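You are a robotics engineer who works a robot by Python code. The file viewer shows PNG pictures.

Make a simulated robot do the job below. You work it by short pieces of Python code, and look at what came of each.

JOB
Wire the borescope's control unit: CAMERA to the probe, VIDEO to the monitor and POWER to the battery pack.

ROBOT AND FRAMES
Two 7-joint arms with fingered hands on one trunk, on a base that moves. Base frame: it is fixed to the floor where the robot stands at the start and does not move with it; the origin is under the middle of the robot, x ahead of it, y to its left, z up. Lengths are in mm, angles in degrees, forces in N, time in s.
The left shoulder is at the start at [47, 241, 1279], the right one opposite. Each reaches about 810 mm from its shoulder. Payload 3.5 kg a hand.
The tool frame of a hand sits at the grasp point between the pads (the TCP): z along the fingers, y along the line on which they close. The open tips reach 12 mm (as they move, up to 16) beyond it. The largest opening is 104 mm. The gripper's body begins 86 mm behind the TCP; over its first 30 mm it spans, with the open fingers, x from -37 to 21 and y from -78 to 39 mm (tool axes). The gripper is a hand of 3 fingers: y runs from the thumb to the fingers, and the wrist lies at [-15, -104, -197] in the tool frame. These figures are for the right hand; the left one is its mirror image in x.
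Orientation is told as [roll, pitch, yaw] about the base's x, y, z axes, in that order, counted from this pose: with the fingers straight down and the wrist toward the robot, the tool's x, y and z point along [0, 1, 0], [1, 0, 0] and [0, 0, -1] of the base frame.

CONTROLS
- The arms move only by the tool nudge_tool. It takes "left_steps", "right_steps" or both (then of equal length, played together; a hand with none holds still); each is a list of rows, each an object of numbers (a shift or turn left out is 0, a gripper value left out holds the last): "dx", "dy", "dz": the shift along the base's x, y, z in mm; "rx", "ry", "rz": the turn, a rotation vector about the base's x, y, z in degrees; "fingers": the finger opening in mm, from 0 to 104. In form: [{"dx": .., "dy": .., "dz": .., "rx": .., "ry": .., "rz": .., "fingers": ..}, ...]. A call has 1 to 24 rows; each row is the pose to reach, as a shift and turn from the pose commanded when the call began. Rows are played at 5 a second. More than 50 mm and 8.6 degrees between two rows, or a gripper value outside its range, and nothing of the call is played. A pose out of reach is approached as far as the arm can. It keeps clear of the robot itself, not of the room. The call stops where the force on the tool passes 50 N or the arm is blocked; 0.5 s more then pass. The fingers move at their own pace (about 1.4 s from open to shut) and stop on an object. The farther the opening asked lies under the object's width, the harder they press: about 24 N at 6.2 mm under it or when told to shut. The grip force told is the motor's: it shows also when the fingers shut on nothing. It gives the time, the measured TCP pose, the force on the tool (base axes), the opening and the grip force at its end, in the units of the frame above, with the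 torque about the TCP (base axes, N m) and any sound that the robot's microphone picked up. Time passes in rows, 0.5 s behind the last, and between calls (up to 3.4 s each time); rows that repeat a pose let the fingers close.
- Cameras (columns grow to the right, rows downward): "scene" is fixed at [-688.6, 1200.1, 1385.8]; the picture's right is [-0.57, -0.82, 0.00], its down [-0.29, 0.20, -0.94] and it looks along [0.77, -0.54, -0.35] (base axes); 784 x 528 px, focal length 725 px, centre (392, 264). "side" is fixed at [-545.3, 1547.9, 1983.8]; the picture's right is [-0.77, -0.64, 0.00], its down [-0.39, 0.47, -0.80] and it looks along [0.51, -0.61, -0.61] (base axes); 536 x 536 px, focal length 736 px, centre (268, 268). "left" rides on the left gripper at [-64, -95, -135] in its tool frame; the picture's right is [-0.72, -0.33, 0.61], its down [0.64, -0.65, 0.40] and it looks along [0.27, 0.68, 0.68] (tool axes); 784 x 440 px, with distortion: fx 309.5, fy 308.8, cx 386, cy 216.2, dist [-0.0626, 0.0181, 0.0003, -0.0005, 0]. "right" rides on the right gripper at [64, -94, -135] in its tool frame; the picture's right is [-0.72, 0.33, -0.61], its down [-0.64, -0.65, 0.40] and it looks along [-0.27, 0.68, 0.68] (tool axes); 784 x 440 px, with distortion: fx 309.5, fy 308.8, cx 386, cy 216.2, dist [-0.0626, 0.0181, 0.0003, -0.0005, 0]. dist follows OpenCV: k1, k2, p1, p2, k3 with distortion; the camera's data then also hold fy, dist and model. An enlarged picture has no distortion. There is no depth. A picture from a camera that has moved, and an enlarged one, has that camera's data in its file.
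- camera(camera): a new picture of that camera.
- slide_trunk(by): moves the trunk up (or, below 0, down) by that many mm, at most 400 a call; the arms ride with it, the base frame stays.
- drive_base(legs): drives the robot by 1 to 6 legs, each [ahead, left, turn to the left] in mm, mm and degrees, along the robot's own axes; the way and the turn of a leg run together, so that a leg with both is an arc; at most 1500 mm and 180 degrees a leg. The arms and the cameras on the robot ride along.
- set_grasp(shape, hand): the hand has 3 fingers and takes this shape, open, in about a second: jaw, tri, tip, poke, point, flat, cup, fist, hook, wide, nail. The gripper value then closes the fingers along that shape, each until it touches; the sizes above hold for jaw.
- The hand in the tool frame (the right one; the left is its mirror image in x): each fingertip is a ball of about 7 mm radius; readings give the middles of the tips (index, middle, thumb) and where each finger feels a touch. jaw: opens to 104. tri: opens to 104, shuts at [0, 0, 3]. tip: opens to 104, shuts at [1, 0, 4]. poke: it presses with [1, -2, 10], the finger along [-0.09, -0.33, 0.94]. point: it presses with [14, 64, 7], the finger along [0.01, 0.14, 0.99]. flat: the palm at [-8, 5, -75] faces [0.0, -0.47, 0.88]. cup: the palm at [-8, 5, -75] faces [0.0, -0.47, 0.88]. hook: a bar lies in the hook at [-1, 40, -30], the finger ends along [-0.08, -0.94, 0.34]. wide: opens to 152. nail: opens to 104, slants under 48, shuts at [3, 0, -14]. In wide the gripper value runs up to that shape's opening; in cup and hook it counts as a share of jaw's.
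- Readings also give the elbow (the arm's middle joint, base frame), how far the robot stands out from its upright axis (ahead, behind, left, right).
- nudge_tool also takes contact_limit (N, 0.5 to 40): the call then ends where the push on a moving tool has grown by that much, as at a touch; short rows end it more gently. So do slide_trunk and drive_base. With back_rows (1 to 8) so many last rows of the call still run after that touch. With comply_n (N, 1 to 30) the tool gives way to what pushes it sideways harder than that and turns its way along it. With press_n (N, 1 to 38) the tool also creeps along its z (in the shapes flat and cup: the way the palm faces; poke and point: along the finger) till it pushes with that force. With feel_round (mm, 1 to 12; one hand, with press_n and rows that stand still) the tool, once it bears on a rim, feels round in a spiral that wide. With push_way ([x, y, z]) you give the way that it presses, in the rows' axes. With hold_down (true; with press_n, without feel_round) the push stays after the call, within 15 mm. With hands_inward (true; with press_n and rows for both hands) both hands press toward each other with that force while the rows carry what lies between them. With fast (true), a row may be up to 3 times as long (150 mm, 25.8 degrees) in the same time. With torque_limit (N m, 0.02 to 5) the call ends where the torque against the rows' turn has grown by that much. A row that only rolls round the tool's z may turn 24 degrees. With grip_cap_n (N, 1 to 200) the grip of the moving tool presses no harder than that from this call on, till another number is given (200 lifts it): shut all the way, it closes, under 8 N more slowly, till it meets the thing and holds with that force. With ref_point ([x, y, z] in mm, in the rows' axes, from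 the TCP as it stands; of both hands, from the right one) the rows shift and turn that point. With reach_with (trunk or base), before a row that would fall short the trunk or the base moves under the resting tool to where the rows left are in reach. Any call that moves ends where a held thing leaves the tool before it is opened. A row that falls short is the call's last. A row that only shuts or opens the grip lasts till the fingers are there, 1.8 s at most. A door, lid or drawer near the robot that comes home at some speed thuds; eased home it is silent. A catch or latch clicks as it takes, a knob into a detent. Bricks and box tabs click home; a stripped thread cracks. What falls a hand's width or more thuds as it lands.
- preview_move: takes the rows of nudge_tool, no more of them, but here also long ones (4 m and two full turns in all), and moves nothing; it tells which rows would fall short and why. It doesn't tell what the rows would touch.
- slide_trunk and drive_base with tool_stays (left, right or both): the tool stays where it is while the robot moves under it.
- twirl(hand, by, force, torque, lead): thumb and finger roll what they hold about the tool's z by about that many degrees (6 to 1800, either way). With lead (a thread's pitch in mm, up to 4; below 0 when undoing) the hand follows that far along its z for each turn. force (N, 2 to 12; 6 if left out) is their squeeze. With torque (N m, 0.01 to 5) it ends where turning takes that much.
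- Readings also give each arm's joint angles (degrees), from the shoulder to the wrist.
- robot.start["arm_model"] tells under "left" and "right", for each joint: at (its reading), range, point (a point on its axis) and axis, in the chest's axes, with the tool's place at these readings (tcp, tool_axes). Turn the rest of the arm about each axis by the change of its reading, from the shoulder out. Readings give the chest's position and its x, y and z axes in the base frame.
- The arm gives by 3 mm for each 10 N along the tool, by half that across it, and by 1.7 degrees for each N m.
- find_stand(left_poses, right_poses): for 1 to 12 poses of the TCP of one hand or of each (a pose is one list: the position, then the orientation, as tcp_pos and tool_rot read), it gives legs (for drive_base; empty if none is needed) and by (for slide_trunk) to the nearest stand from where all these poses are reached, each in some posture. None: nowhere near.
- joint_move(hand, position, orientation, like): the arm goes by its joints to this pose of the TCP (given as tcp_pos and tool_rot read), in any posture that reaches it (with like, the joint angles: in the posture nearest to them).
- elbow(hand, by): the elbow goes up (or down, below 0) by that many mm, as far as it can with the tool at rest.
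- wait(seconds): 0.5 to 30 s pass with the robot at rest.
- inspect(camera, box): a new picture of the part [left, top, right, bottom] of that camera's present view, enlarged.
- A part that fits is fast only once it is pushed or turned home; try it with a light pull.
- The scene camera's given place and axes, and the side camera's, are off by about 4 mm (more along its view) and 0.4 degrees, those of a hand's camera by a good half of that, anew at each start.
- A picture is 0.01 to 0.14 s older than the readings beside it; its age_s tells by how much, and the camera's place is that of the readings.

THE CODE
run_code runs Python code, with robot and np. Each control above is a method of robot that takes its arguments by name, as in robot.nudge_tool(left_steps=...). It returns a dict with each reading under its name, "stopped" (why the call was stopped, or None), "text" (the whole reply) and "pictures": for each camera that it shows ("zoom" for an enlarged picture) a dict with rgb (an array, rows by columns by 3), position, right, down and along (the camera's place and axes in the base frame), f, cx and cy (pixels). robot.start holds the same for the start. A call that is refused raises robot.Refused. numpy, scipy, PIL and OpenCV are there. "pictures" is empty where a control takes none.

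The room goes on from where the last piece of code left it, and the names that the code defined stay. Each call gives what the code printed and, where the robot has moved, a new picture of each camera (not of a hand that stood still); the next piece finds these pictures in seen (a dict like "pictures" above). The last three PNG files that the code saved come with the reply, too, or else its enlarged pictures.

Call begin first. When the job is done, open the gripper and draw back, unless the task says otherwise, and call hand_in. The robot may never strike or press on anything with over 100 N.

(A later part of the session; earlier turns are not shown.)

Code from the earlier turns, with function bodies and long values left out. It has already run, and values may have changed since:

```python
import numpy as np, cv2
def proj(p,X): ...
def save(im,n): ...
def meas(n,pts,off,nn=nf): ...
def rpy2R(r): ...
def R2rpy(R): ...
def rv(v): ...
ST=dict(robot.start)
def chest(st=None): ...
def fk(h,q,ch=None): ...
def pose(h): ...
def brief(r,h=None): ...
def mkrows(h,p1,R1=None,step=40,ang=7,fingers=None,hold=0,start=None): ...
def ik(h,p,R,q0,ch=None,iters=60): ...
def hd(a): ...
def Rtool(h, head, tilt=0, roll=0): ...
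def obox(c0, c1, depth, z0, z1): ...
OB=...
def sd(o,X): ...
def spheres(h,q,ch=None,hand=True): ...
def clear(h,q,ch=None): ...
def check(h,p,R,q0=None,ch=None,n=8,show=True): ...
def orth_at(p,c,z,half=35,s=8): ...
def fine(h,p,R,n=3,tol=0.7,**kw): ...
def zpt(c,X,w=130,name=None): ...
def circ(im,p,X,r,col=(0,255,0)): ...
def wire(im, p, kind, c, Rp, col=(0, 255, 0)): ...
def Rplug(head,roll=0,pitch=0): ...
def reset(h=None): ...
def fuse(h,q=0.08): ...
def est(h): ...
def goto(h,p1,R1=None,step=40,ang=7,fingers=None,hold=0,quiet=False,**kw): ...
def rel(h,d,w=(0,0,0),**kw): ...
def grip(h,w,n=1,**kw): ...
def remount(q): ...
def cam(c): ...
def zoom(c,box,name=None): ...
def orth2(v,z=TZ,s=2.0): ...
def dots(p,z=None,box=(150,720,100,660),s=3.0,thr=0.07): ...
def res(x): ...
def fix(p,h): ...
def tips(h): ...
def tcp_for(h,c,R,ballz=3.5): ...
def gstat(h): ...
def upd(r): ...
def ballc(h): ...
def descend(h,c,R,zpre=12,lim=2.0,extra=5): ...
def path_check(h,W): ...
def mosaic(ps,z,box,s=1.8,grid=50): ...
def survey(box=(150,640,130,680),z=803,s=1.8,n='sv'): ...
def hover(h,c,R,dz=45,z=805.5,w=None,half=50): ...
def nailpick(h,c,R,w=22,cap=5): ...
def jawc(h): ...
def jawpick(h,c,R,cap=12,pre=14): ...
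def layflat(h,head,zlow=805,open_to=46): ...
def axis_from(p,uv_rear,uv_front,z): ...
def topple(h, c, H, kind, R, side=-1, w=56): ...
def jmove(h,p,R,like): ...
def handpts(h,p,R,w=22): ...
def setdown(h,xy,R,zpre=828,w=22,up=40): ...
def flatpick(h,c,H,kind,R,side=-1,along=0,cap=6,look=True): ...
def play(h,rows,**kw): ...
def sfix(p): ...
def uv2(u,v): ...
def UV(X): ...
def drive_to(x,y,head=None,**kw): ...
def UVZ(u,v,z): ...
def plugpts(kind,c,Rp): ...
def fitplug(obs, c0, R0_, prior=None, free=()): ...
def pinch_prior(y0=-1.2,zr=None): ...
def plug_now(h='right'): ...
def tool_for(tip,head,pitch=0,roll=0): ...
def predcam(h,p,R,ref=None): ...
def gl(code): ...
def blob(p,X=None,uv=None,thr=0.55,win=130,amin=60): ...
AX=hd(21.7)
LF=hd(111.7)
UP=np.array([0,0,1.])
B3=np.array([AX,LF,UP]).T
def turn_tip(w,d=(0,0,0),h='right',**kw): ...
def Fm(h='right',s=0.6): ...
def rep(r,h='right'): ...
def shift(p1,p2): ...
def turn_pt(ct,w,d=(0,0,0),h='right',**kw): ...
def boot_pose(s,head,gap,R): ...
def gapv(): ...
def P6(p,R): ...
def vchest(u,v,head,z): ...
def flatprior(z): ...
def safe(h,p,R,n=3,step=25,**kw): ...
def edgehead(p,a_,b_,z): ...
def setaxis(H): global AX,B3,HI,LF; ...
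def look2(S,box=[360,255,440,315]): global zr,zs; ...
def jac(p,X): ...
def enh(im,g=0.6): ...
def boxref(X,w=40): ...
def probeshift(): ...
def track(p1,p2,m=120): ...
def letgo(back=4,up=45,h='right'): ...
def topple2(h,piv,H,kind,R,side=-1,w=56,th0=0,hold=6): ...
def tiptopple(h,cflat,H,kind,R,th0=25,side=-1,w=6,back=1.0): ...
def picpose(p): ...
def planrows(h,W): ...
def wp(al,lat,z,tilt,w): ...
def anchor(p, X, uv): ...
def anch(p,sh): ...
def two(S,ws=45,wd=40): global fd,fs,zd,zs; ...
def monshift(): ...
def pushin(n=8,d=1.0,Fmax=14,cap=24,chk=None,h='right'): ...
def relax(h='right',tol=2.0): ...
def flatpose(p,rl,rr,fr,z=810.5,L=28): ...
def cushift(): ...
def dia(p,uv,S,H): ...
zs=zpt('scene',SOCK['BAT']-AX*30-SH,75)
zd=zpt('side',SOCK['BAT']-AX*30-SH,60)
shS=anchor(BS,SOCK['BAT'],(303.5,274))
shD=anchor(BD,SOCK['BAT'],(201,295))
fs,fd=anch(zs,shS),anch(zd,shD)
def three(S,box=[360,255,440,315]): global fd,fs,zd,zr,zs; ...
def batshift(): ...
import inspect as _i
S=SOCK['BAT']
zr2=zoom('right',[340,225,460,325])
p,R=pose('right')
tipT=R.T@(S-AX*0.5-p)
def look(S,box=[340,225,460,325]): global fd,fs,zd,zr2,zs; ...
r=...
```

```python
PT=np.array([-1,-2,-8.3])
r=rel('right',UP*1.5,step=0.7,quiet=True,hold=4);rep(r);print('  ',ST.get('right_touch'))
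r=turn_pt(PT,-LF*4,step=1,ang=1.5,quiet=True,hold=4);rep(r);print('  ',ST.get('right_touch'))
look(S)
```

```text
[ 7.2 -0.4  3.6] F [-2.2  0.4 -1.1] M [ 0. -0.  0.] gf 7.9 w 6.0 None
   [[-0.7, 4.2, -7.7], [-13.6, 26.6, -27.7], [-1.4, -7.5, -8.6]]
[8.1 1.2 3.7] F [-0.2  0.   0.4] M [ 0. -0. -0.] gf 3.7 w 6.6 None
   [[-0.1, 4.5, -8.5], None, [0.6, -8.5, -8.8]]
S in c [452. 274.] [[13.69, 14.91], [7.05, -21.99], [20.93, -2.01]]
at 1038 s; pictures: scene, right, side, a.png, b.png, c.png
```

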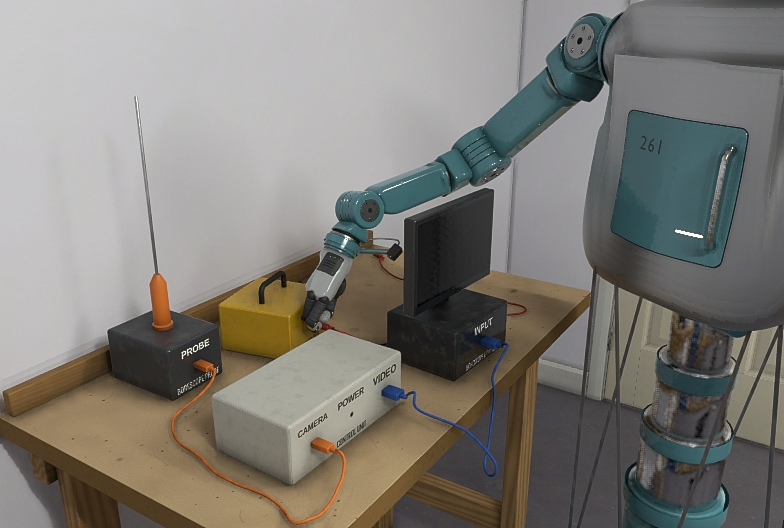

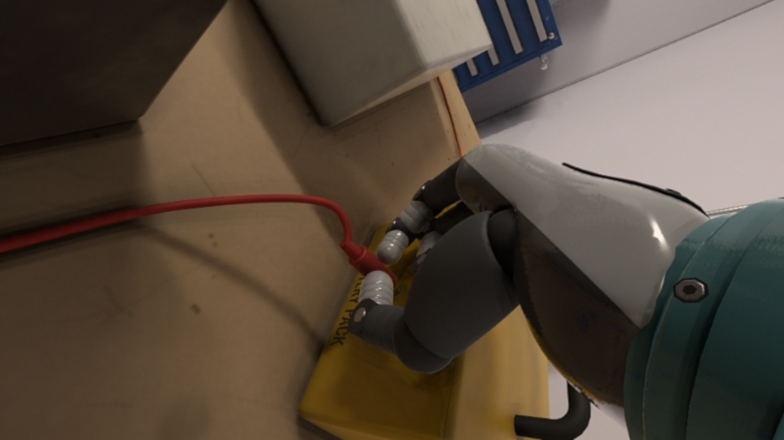

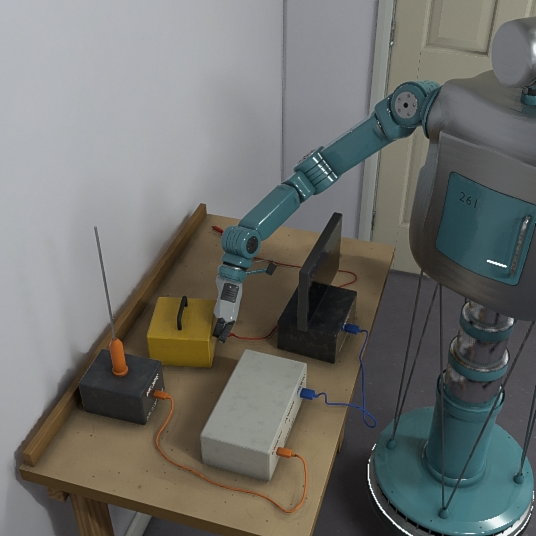

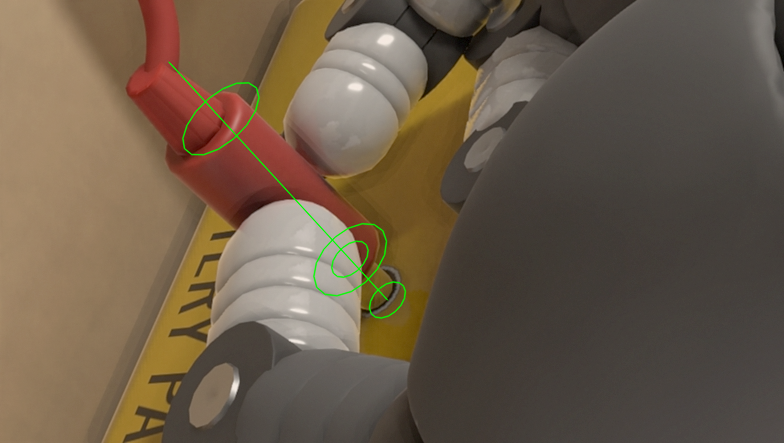

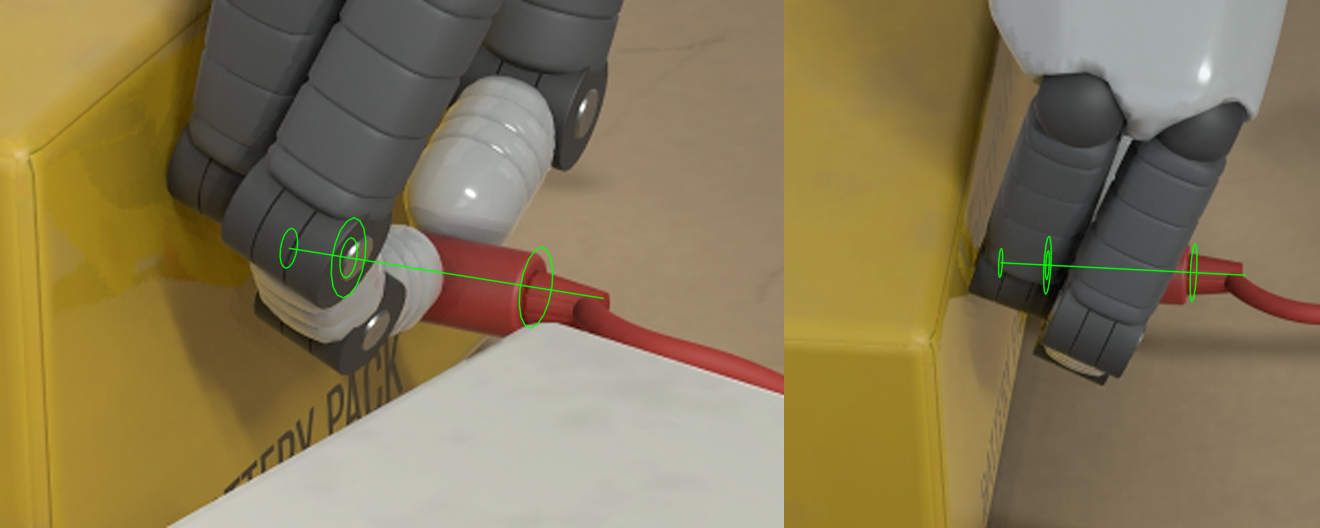

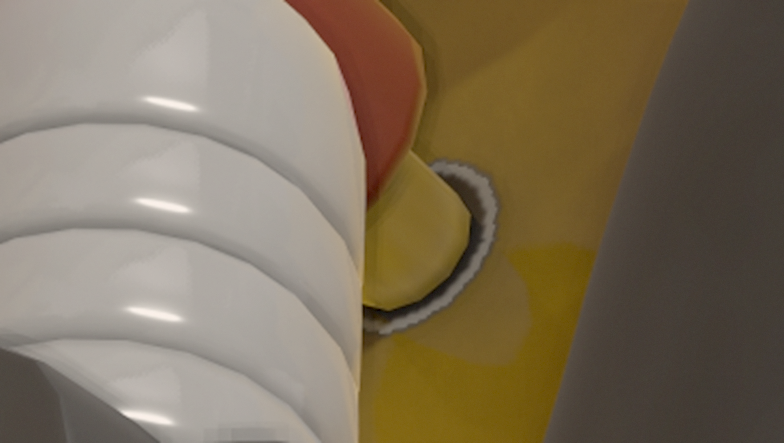

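```python
r=turn_pt(PT,-LF*4,step=1,ang=1.5,quiet=True,hold=3);rep(r);print('  ',ST.get('right_touch'),ST['right_tool_rot'],clear('right',ST['right_joint angles']))
for i in range(4):
    r=rel('right',AX*0.7,step=0.7,quiet=True,hold=4);rep(r);print('  ',ST.get('right_touch'))
    F=np.array(r['right_wrist_force'])@B3
    t=ST.get('right_touch')
    if F[0]<-2.5 or (t and t[1]):break
look(S)
```

```text
[8.2 1.7 3.9] F [-1.2 -0.4  0.1] M [0. 0. 0.] gf 3.8 w 6.7 None
   [[-0.1, 4.4, -8.6], None, [-1.0, -7.8, -7.9]] [-18.7, -0.7, 122.9] (16, 'bat', 'palm')
t1040 stopped=stopped in row 5 (right hand): the held thing left the tool; the commanded pose is now the measured one
 right pos [331.1, 656.0, 838.9] rot [-18.7, -0.6, 122.9] F [-0.2, 0.1, 0.5] M [-0.01, -0.01, 0.0] w 0.6 gf 5.7 elbow [346.4, 264.2, 1092.3] q [16.5, 44.2, -22.0, 80.5, 52.3, -39.6, -38.0]
[11.4  1.1  4.9] F [-0.1  0.2  0.5] M [-0. -0.  0.] gf 5.7 w 0.6 stopped in row 5 (right hand): the held thing left the tool; the commanded pose is now the measured one
   None
[10.2  1.   4.1] F [0.1 0.  0.6] M [ 0.  -0.1  0. ] gf 8.3 w 0.2 None
   None
[11.5  2.3  4.7] F [ 0.  -0.5  0.2] M [ 0. -0.  0.] gf 8.2 w 0.2 None
   None
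[12.   0.3  4.2] F [ 0.3  1.1 -0.1] M [ 0. -0.  0.] gf 8.1 w 0.2 None
   [None, [-14.3, 25.8, -27.5], None]
S in c [440. 277.] [[12.53, 15.09], [7.43, -21.74], [21.39, -1.16]]
at 1044 s; pictures: scene, right, side, a.png, b.png, c.png
```

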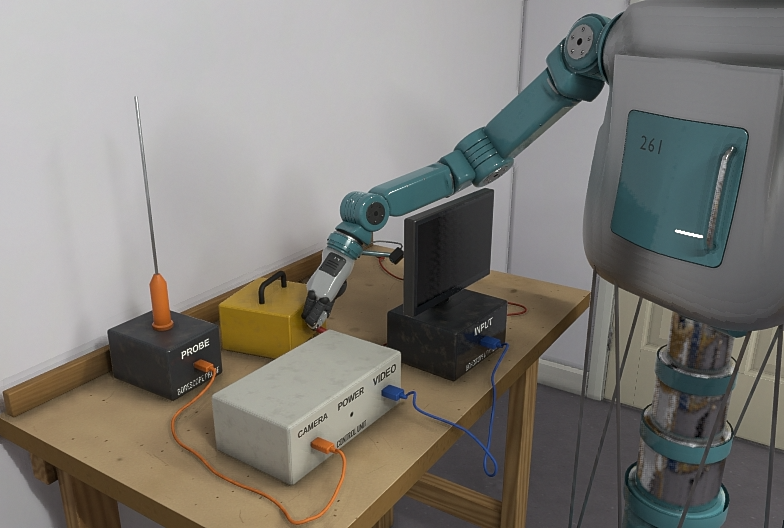

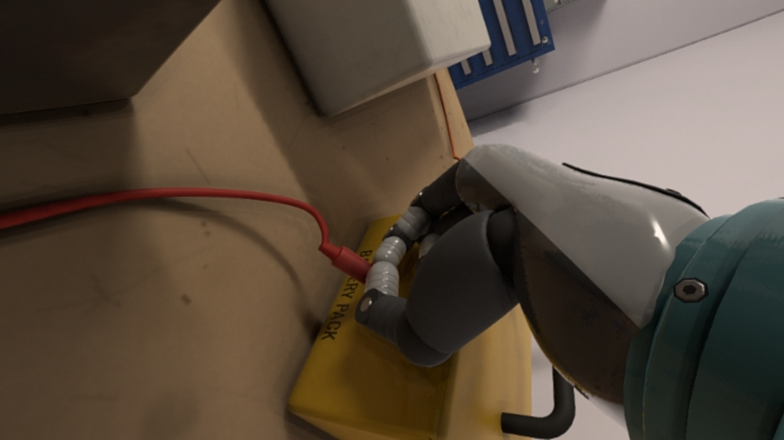

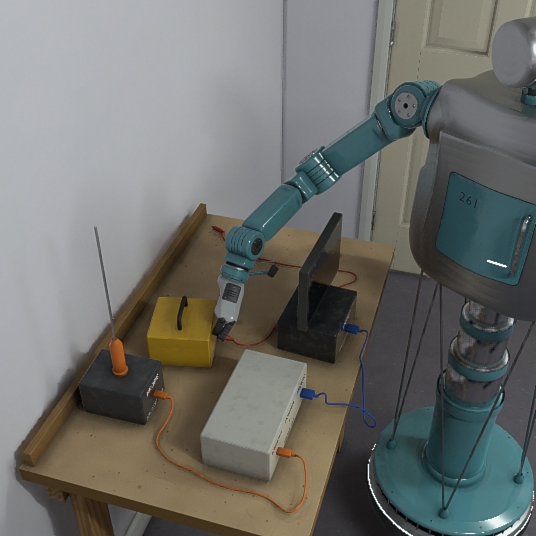

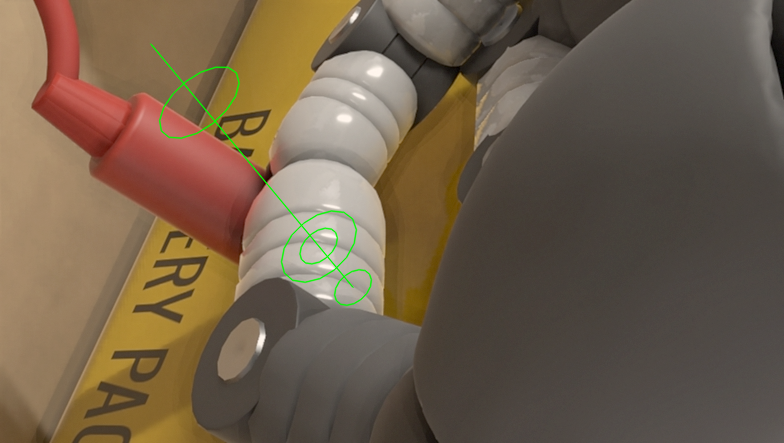

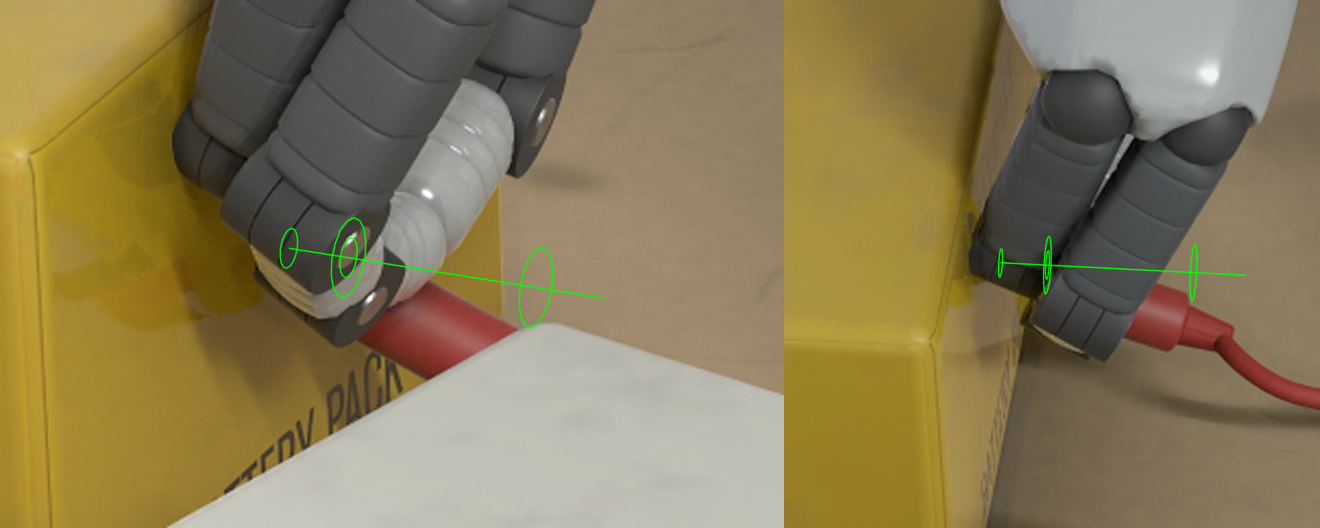

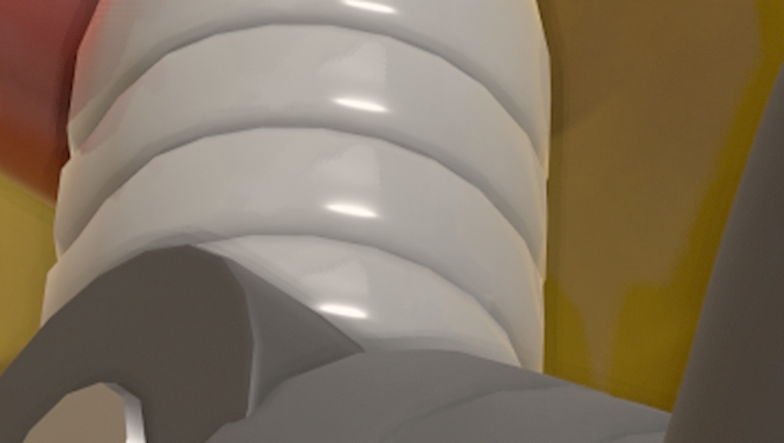

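```python
reset('right')
r=rel('right',UP*8-AX*3,step=2,quiet=True,hold=1);rep(r)
grip('right',34,5,grip_cap_n=12)
r=rel('right',UP*6-AX*3,step=2,quiet=True,hold=2);rep(r);gstat('right')
look(S,[300,215,440,335])
```

```text
[ 9.   0.  12.3] F [-0.2  0.5 -0.2] M [ 0. -0.  0.] gf 7.5 w 0.2 None
[ 7.1  0.9 17.1] F [ 0.7 -0.2 -0.6] M [ 0.  0. -0.] gf 0.0 w 33.4 None
 grip w 33.4 gf 0.0 tips [[2.1, 25.0, -14.0], [-8.6, -5.0, -47.2], [1.7, -25.7, -15.1]] touch None F [0.7, 0.3, -0.6]
S in c [440. 284.] [[12.48, 14.1], [7.81, -20.87], [19.63, -0.9]]
at 1049 s; pictures: scene, right, side, a.png, b.png, c.png
```

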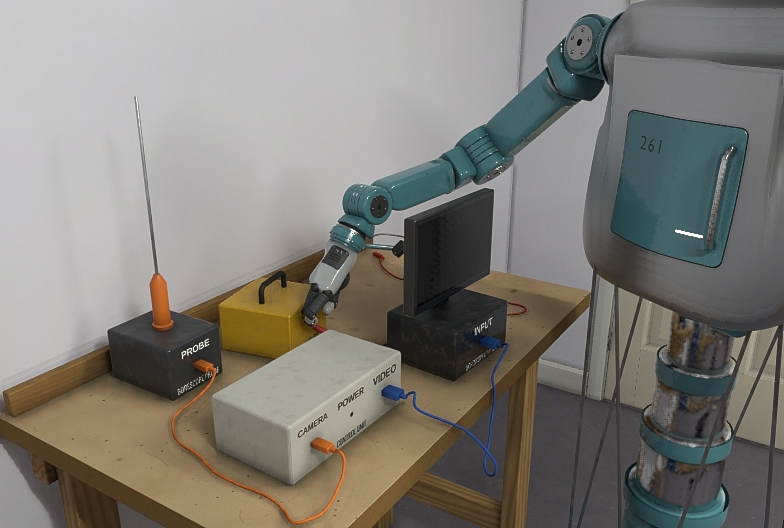

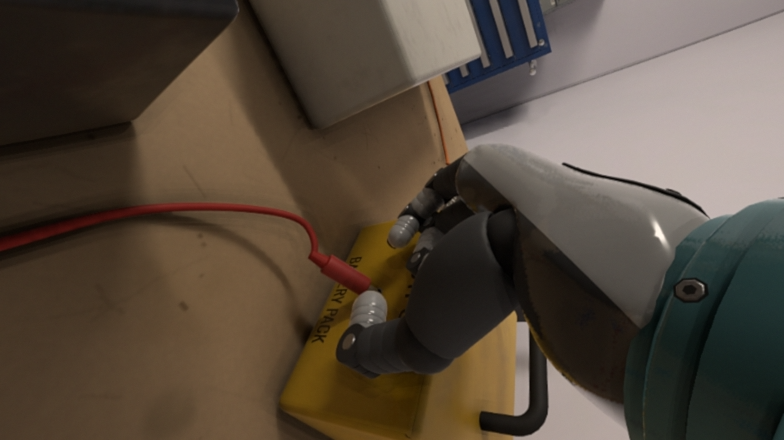

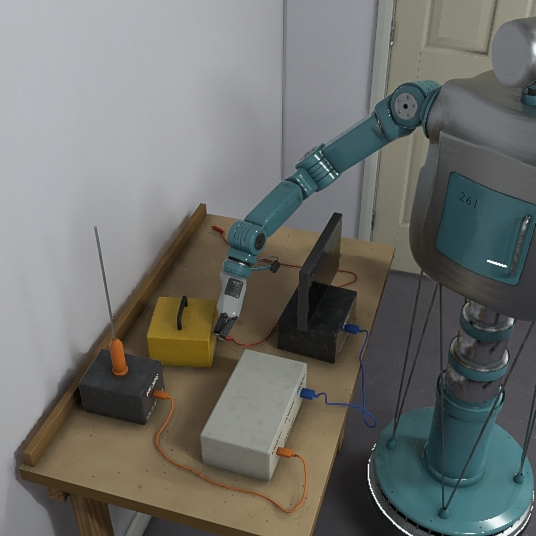

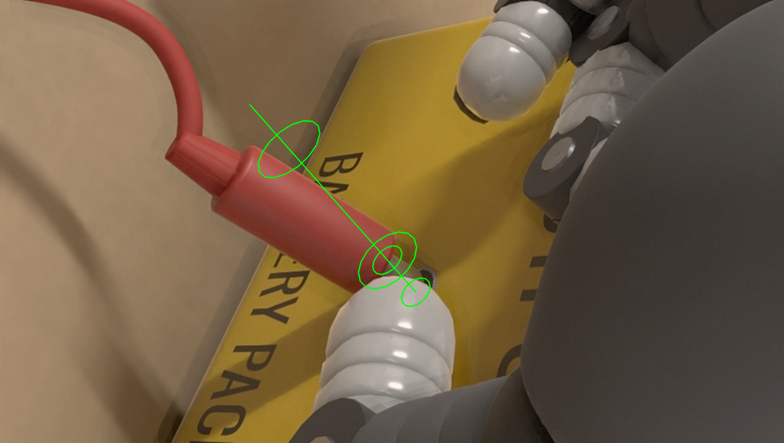

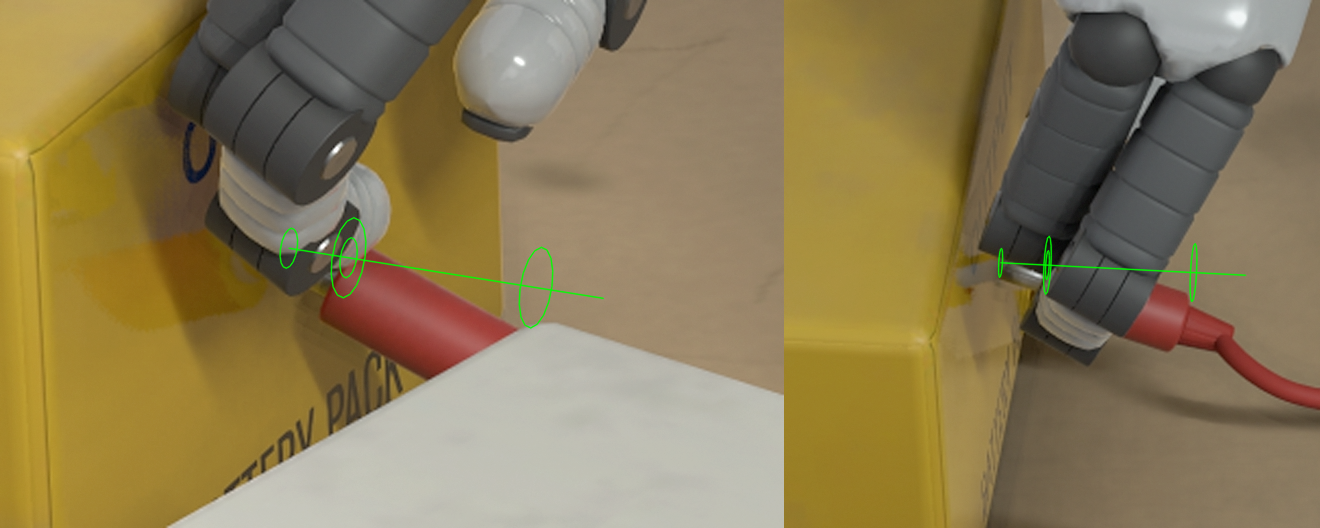

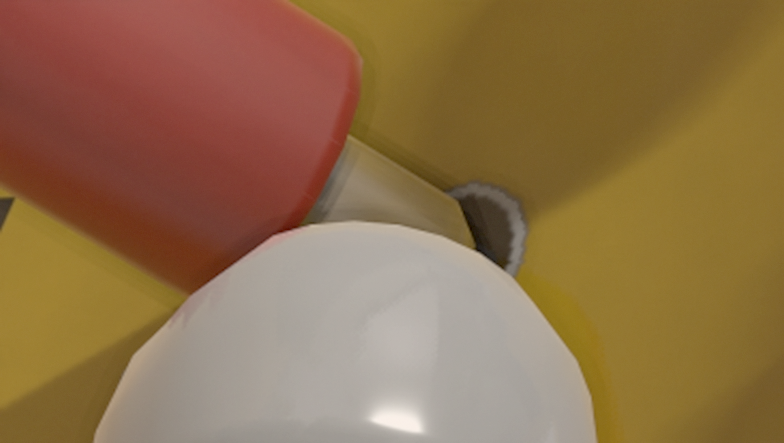

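```python
print(OB);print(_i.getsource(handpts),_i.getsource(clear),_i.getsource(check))
r=rel('right',UP*35-AX*18,step=8,quiet=True,hold=1);rep(r)
upd(robot.set_grasp(shape='jaw',hand='right'));reset('right');gstat('right')
grip('right',44,6,grip_cap_n=12);gstat('right')
zr2=zpt('right',S-AX*22-UP*6,110);zs=zpt('scene',S-AX*16-shS,60);zd=zpt('side',S-AX*16-shD,44);fs,fd=anch(zs,shS),anch(zd,shD)
save(enh(zr2['rgb'],0.7),'a');save(enh(zs['rgb'],0.8),'b');save(enh(zd['rgb'],0.8),'c')
for f in(zr2,fs,fd):print(proj(f,S).round(0),jac(f,S).tolist())
```

```text
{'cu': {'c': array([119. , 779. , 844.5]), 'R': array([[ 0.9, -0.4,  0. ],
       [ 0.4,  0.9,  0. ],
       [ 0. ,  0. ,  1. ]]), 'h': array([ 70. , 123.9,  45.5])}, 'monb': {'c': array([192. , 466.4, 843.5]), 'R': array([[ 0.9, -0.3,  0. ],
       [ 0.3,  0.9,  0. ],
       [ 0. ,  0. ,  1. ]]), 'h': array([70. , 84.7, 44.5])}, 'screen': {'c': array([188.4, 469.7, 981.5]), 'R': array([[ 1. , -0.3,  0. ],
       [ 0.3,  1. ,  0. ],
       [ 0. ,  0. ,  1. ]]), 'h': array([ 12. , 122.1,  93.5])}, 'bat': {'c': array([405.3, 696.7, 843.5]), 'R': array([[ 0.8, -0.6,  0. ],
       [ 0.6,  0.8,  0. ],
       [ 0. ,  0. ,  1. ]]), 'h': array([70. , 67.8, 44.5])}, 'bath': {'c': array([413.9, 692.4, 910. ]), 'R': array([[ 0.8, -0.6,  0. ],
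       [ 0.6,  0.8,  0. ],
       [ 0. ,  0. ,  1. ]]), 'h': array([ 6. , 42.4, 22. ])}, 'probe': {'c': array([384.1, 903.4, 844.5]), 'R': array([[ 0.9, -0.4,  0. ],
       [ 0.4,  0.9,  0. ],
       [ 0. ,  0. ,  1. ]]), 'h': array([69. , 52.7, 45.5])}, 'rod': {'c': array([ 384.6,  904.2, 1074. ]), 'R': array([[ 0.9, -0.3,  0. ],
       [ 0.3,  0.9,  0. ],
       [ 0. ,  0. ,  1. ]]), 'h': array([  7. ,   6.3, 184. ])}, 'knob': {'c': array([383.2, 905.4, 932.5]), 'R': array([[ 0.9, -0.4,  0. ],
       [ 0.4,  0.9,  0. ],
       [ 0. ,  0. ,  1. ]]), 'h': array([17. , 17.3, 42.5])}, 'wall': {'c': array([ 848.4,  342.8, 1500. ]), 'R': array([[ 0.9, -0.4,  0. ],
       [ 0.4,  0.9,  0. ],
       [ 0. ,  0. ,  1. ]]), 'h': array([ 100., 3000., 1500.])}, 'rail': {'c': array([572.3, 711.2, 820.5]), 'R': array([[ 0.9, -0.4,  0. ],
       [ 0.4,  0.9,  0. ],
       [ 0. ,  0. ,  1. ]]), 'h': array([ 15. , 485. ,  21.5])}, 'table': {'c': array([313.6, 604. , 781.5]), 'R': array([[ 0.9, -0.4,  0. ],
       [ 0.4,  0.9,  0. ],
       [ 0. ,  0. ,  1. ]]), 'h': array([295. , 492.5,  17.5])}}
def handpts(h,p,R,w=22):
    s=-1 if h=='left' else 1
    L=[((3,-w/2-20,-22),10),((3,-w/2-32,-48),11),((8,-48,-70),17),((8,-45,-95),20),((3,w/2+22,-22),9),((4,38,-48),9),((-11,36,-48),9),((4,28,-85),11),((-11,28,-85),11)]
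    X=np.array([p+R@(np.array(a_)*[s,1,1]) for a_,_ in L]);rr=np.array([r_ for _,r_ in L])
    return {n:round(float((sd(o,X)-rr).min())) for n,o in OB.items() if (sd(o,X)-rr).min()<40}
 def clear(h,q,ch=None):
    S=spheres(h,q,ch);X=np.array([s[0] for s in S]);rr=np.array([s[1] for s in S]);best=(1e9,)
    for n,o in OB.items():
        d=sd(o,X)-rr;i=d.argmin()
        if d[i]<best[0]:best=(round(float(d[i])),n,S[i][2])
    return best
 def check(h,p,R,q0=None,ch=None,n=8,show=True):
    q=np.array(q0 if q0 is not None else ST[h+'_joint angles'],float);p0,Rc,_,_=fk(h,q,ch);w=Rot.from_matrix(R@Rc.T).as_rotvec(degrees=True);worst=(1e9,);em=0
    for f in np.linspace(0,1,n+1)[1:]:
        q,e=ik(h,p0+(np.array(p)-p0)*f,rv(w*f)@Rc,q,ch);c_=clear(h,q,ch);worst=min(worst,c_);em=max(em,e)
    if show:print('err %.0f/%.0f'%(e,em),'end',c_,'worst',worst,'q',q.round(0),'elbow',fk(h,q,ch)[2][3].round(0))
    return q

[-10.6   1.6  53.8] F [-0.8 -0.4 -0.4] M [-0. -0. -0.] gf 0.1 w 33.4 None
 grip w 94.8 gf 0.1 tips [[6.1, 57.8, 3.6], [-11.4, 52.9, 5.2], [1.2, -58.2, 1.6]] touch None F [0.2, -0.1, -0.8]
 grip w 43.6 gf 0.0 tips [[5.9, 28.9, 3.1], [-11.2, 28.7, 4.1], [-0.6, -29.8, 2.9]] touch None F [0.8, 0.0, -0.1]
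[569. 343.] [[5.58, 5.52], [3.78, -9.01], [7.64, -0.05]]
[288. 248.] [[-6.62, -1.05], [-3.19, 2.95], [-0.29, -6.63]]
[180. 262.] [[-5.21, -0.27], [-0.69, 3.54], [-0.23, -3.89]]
at 1055 s; pictures: scene, right, side, a.png, b.png, c.png
```

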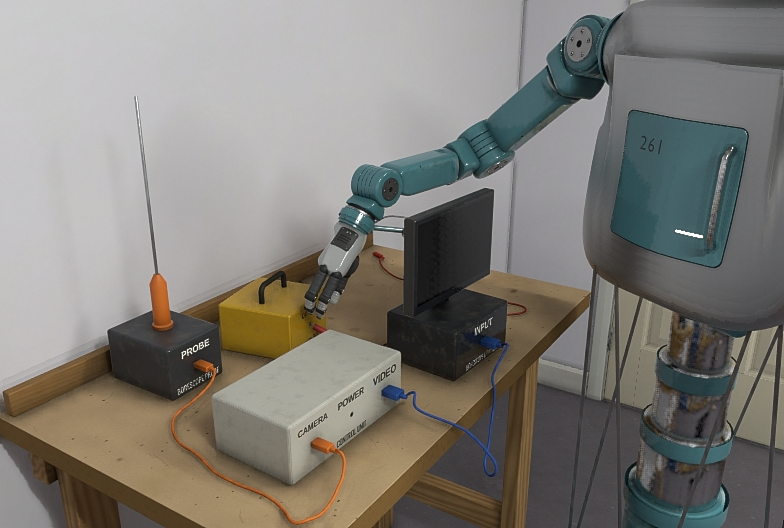

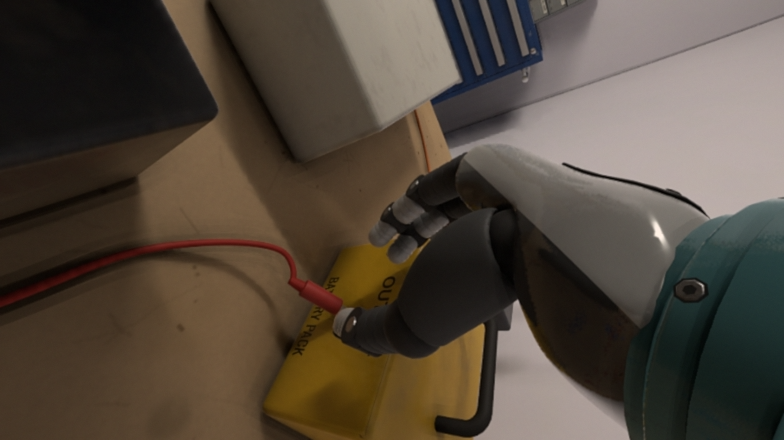

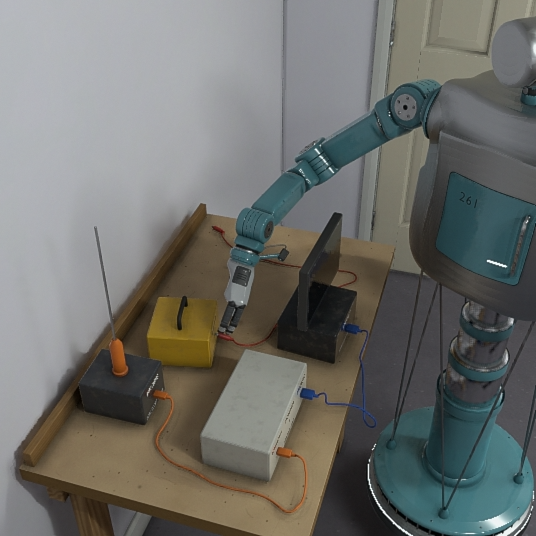

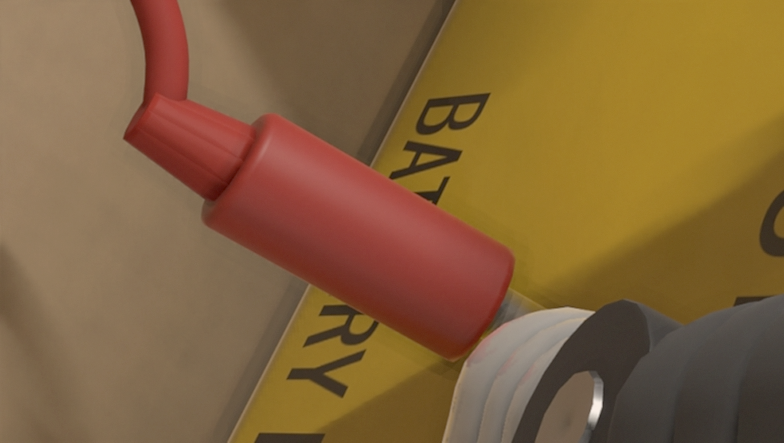

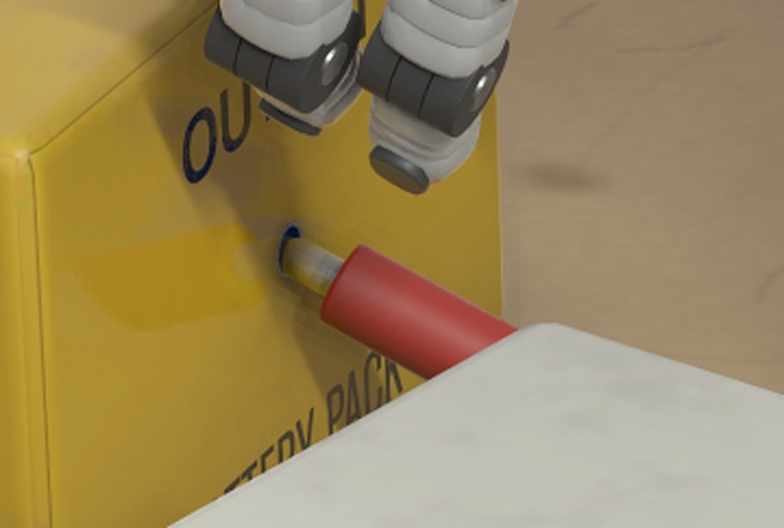

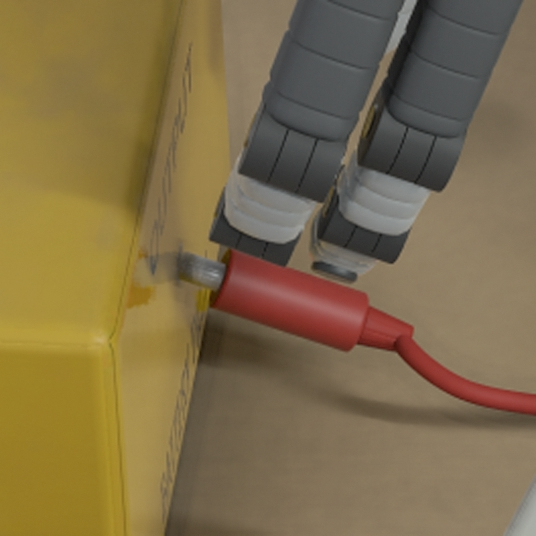

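```python
obs=[(zr2,(-24,0,0),(140,117)),(zr2,(-14,0,0),(237,162)),(zr2,(14,0,0),(484,304)),(fs,(14,0,0),(344,286)),(fs,(23,0,0),(291,256)),(fd,(14,0,0),(222,279)),(fd,(-14,0,0),(361,320)),(fd,(-24,0,0),(407,338))]
cP,RP,off=fitplug(obs,S-AX*22-UP*7,Rplug(HI,0,17),prior=lambda c,R:[R[2,1]*50],free=(zr2,))
print((cP-S)@B3)
cP2,RP2,off=fitplug(obs,S-AX*22-UP*7,Rplug(HI,0,17),prior=lambda c,R:[R[2,1]*50])
print((cP2-S)@B3)
for t in (17,20,24,27):
    Rg=Rtool('right',HI,t,0);pg=cP-RP[:,0]*6
    print(t,end=' ');check('right',pg,Rg)
    Sx=spheres('right',check('right',pg,Rg,show=False));
    print('   ',[(s[2],round(float(sd(OB['monb'],s[0][None])[0]-s[1])),round(float(sd(OB['screen'],s[0][None])[0]-s[1]))) for s in Sx if 'cam' in s[2]])
print([(s[2],s[1]) for s in Sx])
```

```text
fit rms px 1.9 c [329.  648.  833.7] head,pitch,roll [38.7 22.7 -0. ] [  6.7 -13.6]
[-20.6  -2.6 -10.8]
fit rms px 2.2 c [327.9 648.7 834.4] head,pitch,roll [38.9 22.5 -0. ] []
[-21.1  -1.5 -10.1]
17 err 0/0 end (19, 'bat', 'palm') worst (19, 'bat', 'palm') q [ 16.  45. -23.  81.  57. -40. -42.] elbow [ 350.  264. 1096.]
    [('cam', 44, 79)]
20 err 0/0 end (22, 'bat', 'palm') worst (22, 'bat', 'palm') q [ 14.  45. -23.  83.  52. -38. -39.] elbow [ 349.  258. 1094.]
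    [('cam', 36, 73)]
24 err 0/0 end (26, 'monb', 'cam') worst (26, 'monb', 'cam') q [ 12.  45. -22.  85.  45. -36. -35.] elbow [ 346.  251. 1090.]
    [('cam', 26, 67)]
27 err 0/0 end (19, 'monb', 'cam') worst (19, 'monb', 'cam') q [ 11.  44. -22.  86.  39. -35. -33.] elbow [ 343.  246. 1086.]
    [('cam', 19, 62)]
[('upper', 52), ('upper', 52), ('upper', 52), ('upper', 52), ('upper', 52), ('upper', 52), ('upper', 52), ('elbow', 62), ('fore', 45), ('fore', 45), ('fore', 45), ('fore', 45), ('fore', 45), ('fore', 45), ('fore', 45), ('fore', 45), ('wrist', 48), ('wrist', 48), ('wrist', 48), ('cam', 25), ('palm', 32), ('palm', 32), ('palm', 32), ('palm', 32)]
at 1055 s; pictures: none, as the robot has not moved
```

```python
cP=(cP+cP2)/2;RP=Rplug(38.8,0,22.6)
def Rjaw(Rp,rt,roll):
    # tool orientation for a plug frame Rp, relative tilt rt, roll about the plug axis
    return Rp@Rtool('right',0,rt,roll)
for rt in (8,11):
  for ro in (0,-8,-15):
    Rg=Rjaw(RP,rt,ro);pg=cP-RP[:,0]*6
    print(rt,ro,end=' ');q=check('right',pg,Rg)
    print('     then',end=' ');check('right',S-AX*20,Rjaw(Rplug(HI,0,0),rt,ro),q)
print(ST['right_joint angles']);print([ (j['range']) for j in robot.start['arm_model']['right']['joints']] if 'joints' in robot.start['arm_model']['right'] else robot.start['arm_model']['right'])
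```

```text
8 0 err 0/0 end (15, 'monb', 'cam') worst (15, 'monb', 'cam') q [ 10.  45. -22.  87.  38. -32. -36.] elbow [ 345.  241. 1087.]
     then err 0/0 end (16, 'bat', 'palm') worst (16, 'bat', 'palm') q [ 23.  47. -26.  73.  72. -46. -48.] elbow [ 356.  288. 1111.]
8 -8 err 0/0 end (18, 'monb', 'cam') worst (18, 'monb', 'cam') q [ 13.  42. -24.  88.  29. -43. -29.] elbow [ 336.  257. 1082.]
     then err 0/0 end (15, 'bat', 'palm') worst (15, 'bat', 'palm') q [ 27.  43. -25.  72.  61. -56. -43.] elbow [ 343.  307. 1106.]
8 -15 err 0/0 end (22, 'monb', 'cam') worst (22, 'monb', 'cam') q [ 18.  40. -27.  87.  23. -52. -25.] elbow [ 328.  276. 1080.]
     then err 0/0 end (13, 'bat', 'palm') worst (13, 'bat', 'palm') q [ 31.  40. -26.  70.  53. -64. -40.] elbow [ 331.  326. 1104.]
11 0 err 0/0 end (7, 'monb', 'cam') worst (7, 'monb', 'cam') q [  8.  43. -21.  88.  32. -31. -34.] elbow [ 340.  235. 1082.]
     then err 0/0 end (18, 'bat', 'palm') worst (15, 'monb', 'cam') q [ 22.  48. -27.  76.  68. -43. -45.] elbow [ 358.  281. 1111.]
11 -8 err 0/0 end (10, 'monb', 'cam') worst (10, 'monb', 'cam') q [ 12.  41. -24.  89.  24. -42. -28.] elbow [ 333.  252. 1077.]
     then err 0/0 end (17, 'bat', 'palm') worst (17, 'bat', 'palm') q [ 25.  44. -25.  75.  57. -54. -41.] elbow [ 345.  300. 1104.]
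11 -15 err 0/0 end (15, 'monb', 'cam') worst (15, 'monb', 'cam') q [ 16.  40. -27.  88.  19. -51. -25.] elbow [ 326.  271. 1076.]
     then err 0/0 end (15, 'bat', 'palm') worst (15, 'bat', 'palm') q [ 29.  40. -26.  73.  50. -62. -39.] elbow [ 332.  320. 1101.]
[13.2, 48.3, -18.9, 94.3, 47.6, -46.8, -27.4]
{'at': [89.98, 7.11, -69.25, 96.42, 49.25, -105.19, 75.89], 'range': [[-66.0, 170.0], [-23.0, 147.0], [-147.0, 147.0], [2.0, 144.0], [-164.0, 164.0], [-115.0, 115.0], [-172.0, 172.0]], 'point': [[20.0, -173.5, 0.0], [20.0, -240.5, 0.0], [109.8, -251.7, 0.0], [322.6, -251.2, 10.1], [351.7, -168.4, 42.6], [352.5, 8.8, 109.2], [388.8, 8.8, 67.9]], 'axis': [[0.0, -1.0, 0.0], [-0.0004, 0.0, -1.0], [0.9923, -0.1238, -0.0004], [-0.0435, -0.3515, 0.9352], [0.0042, 0.936, 0.352], [0.7285, -0.244, 0.6402], [0.66, -0.0003, -0.7512]], 'slides': [False, False, False, False, False, False, False], 'tcp': [471.4, 23.9, -79.6], 'tool_axes': [[0.0004, 1.0, -0.0001], [0.9972, -0.0004, 0.075], [0.075, -0.0001, -0.9972]]}
at 1055 s; pictures: none, as the robot has not moved
```

```python
Rg=Rjaw(RP,8,-8);pg=cP-RP[:,0]*6
grip('right',28,4,grip_cap_n=12)
ok=safe('right',pg+UP*22,Rg,n=3,step=6,contact_limit=4)
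gstat('right')
def look2(X,w=110):
    global zr2,zs,zd,fs,fd
    zr2=zpt('right',X,w);zs=zpt('scene',S-AX*16-shS,60);zd=zpt('side',S-AX*16-shD,44);fs,fd=anch(zs,shS),anch(zd,shD)
    save(enh(zr2['rgb'],0.7),'a');save(np.hstack([enh(zs['rgb'],0.8),enh(zd['rgb'],0.8)[:528]]),'b')
look2(cP)
im=enh(zr2['rgb'],0.7).copy();wire(im,zr2,'r',cP,RP);save(im,'a')
print(((tips('right')-cP)@RP).round(1))
```

```text
at [323.9 644.6 852.7] clear (37, 'monb', 'cam') q [13.4, 44.2, -23.7, 91.9, 29.3, -46.0, -27.5]
 grip w 28.1 gf 0.0 tips [[5.5, 20.7, 2.9], [-10.9, 21.0, 3.8], [-0.2, -21.9, 3.1]] touch None F [-0.8, -0.5, 0.1]
[[ -3.3  19.9  13. ]
 [ 13.1  20.4  14.3]
 [  2.3 -22.2  19.5]]
at 1059 s; pictures: scene, right, side, b.png, a.png
```

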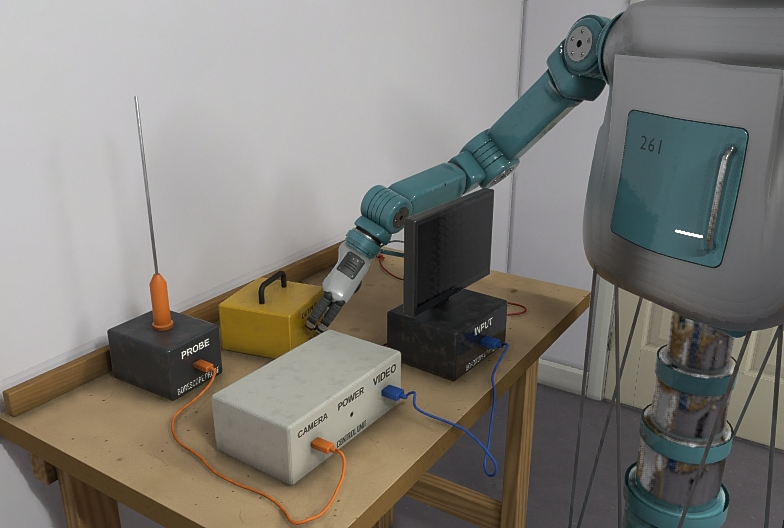

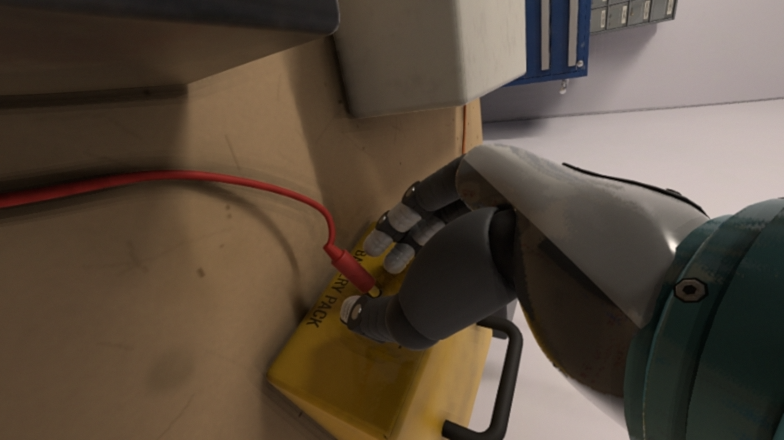

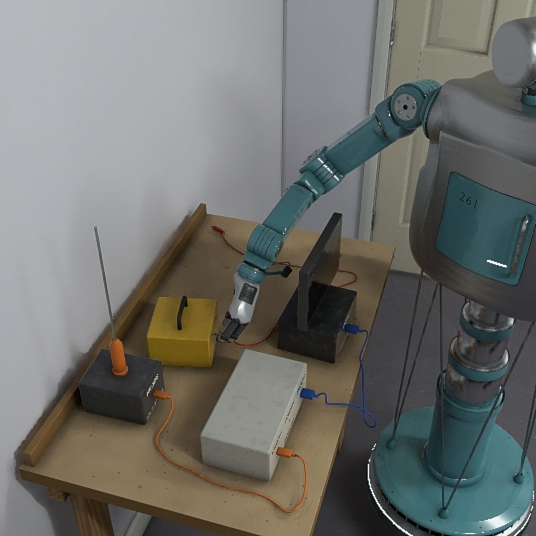

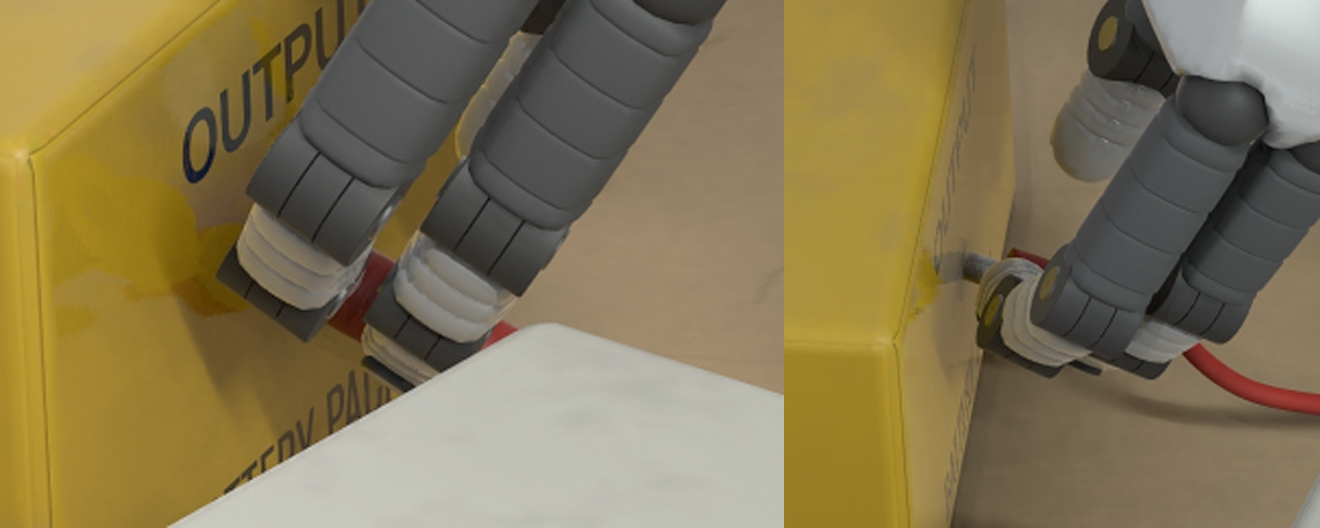

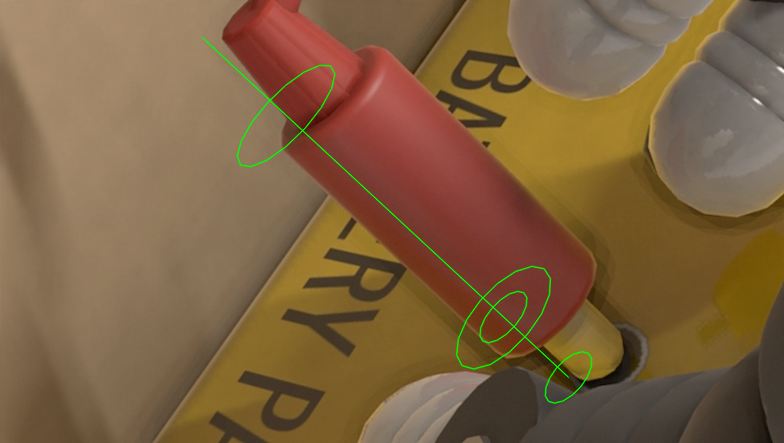

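```python
def marktips(f,g=0.8,h='right'):
    im=enh(f['rgb'],g).copy()
    for t in tips(h):
        u_,v_=proj(f,t);rr=np.linalg.norm(proj(f,t+np.array(f['right'])*7)-[u_,v_]);cv2.circle(im,(int(u_),int(v_)),int(rr),(0,255,0),1,cv2.LINE_AA)
    return im
zr3=zpt('right',cP+UP*8,170)
im=marktips(zr3,0.7);wire(im,zr3,'r',cP,RP);save(im,'a')
save(np.hstack([marktips(fs),marktips(fd)[:528]]),'b')
print(jac(zr2,cP).tolist(),((np.array(zr2['position'])-cP)@B3).round(0), pose('right')[0]-est('right')[0])
```

```text
[[4.28, 7.52], [5.99, -8.81], [9.06, 1.96]] [-129.  -84.  117.] [-0.2 -0.2 -0.8]
at 1059 s; pictures: a.png, b.png
```

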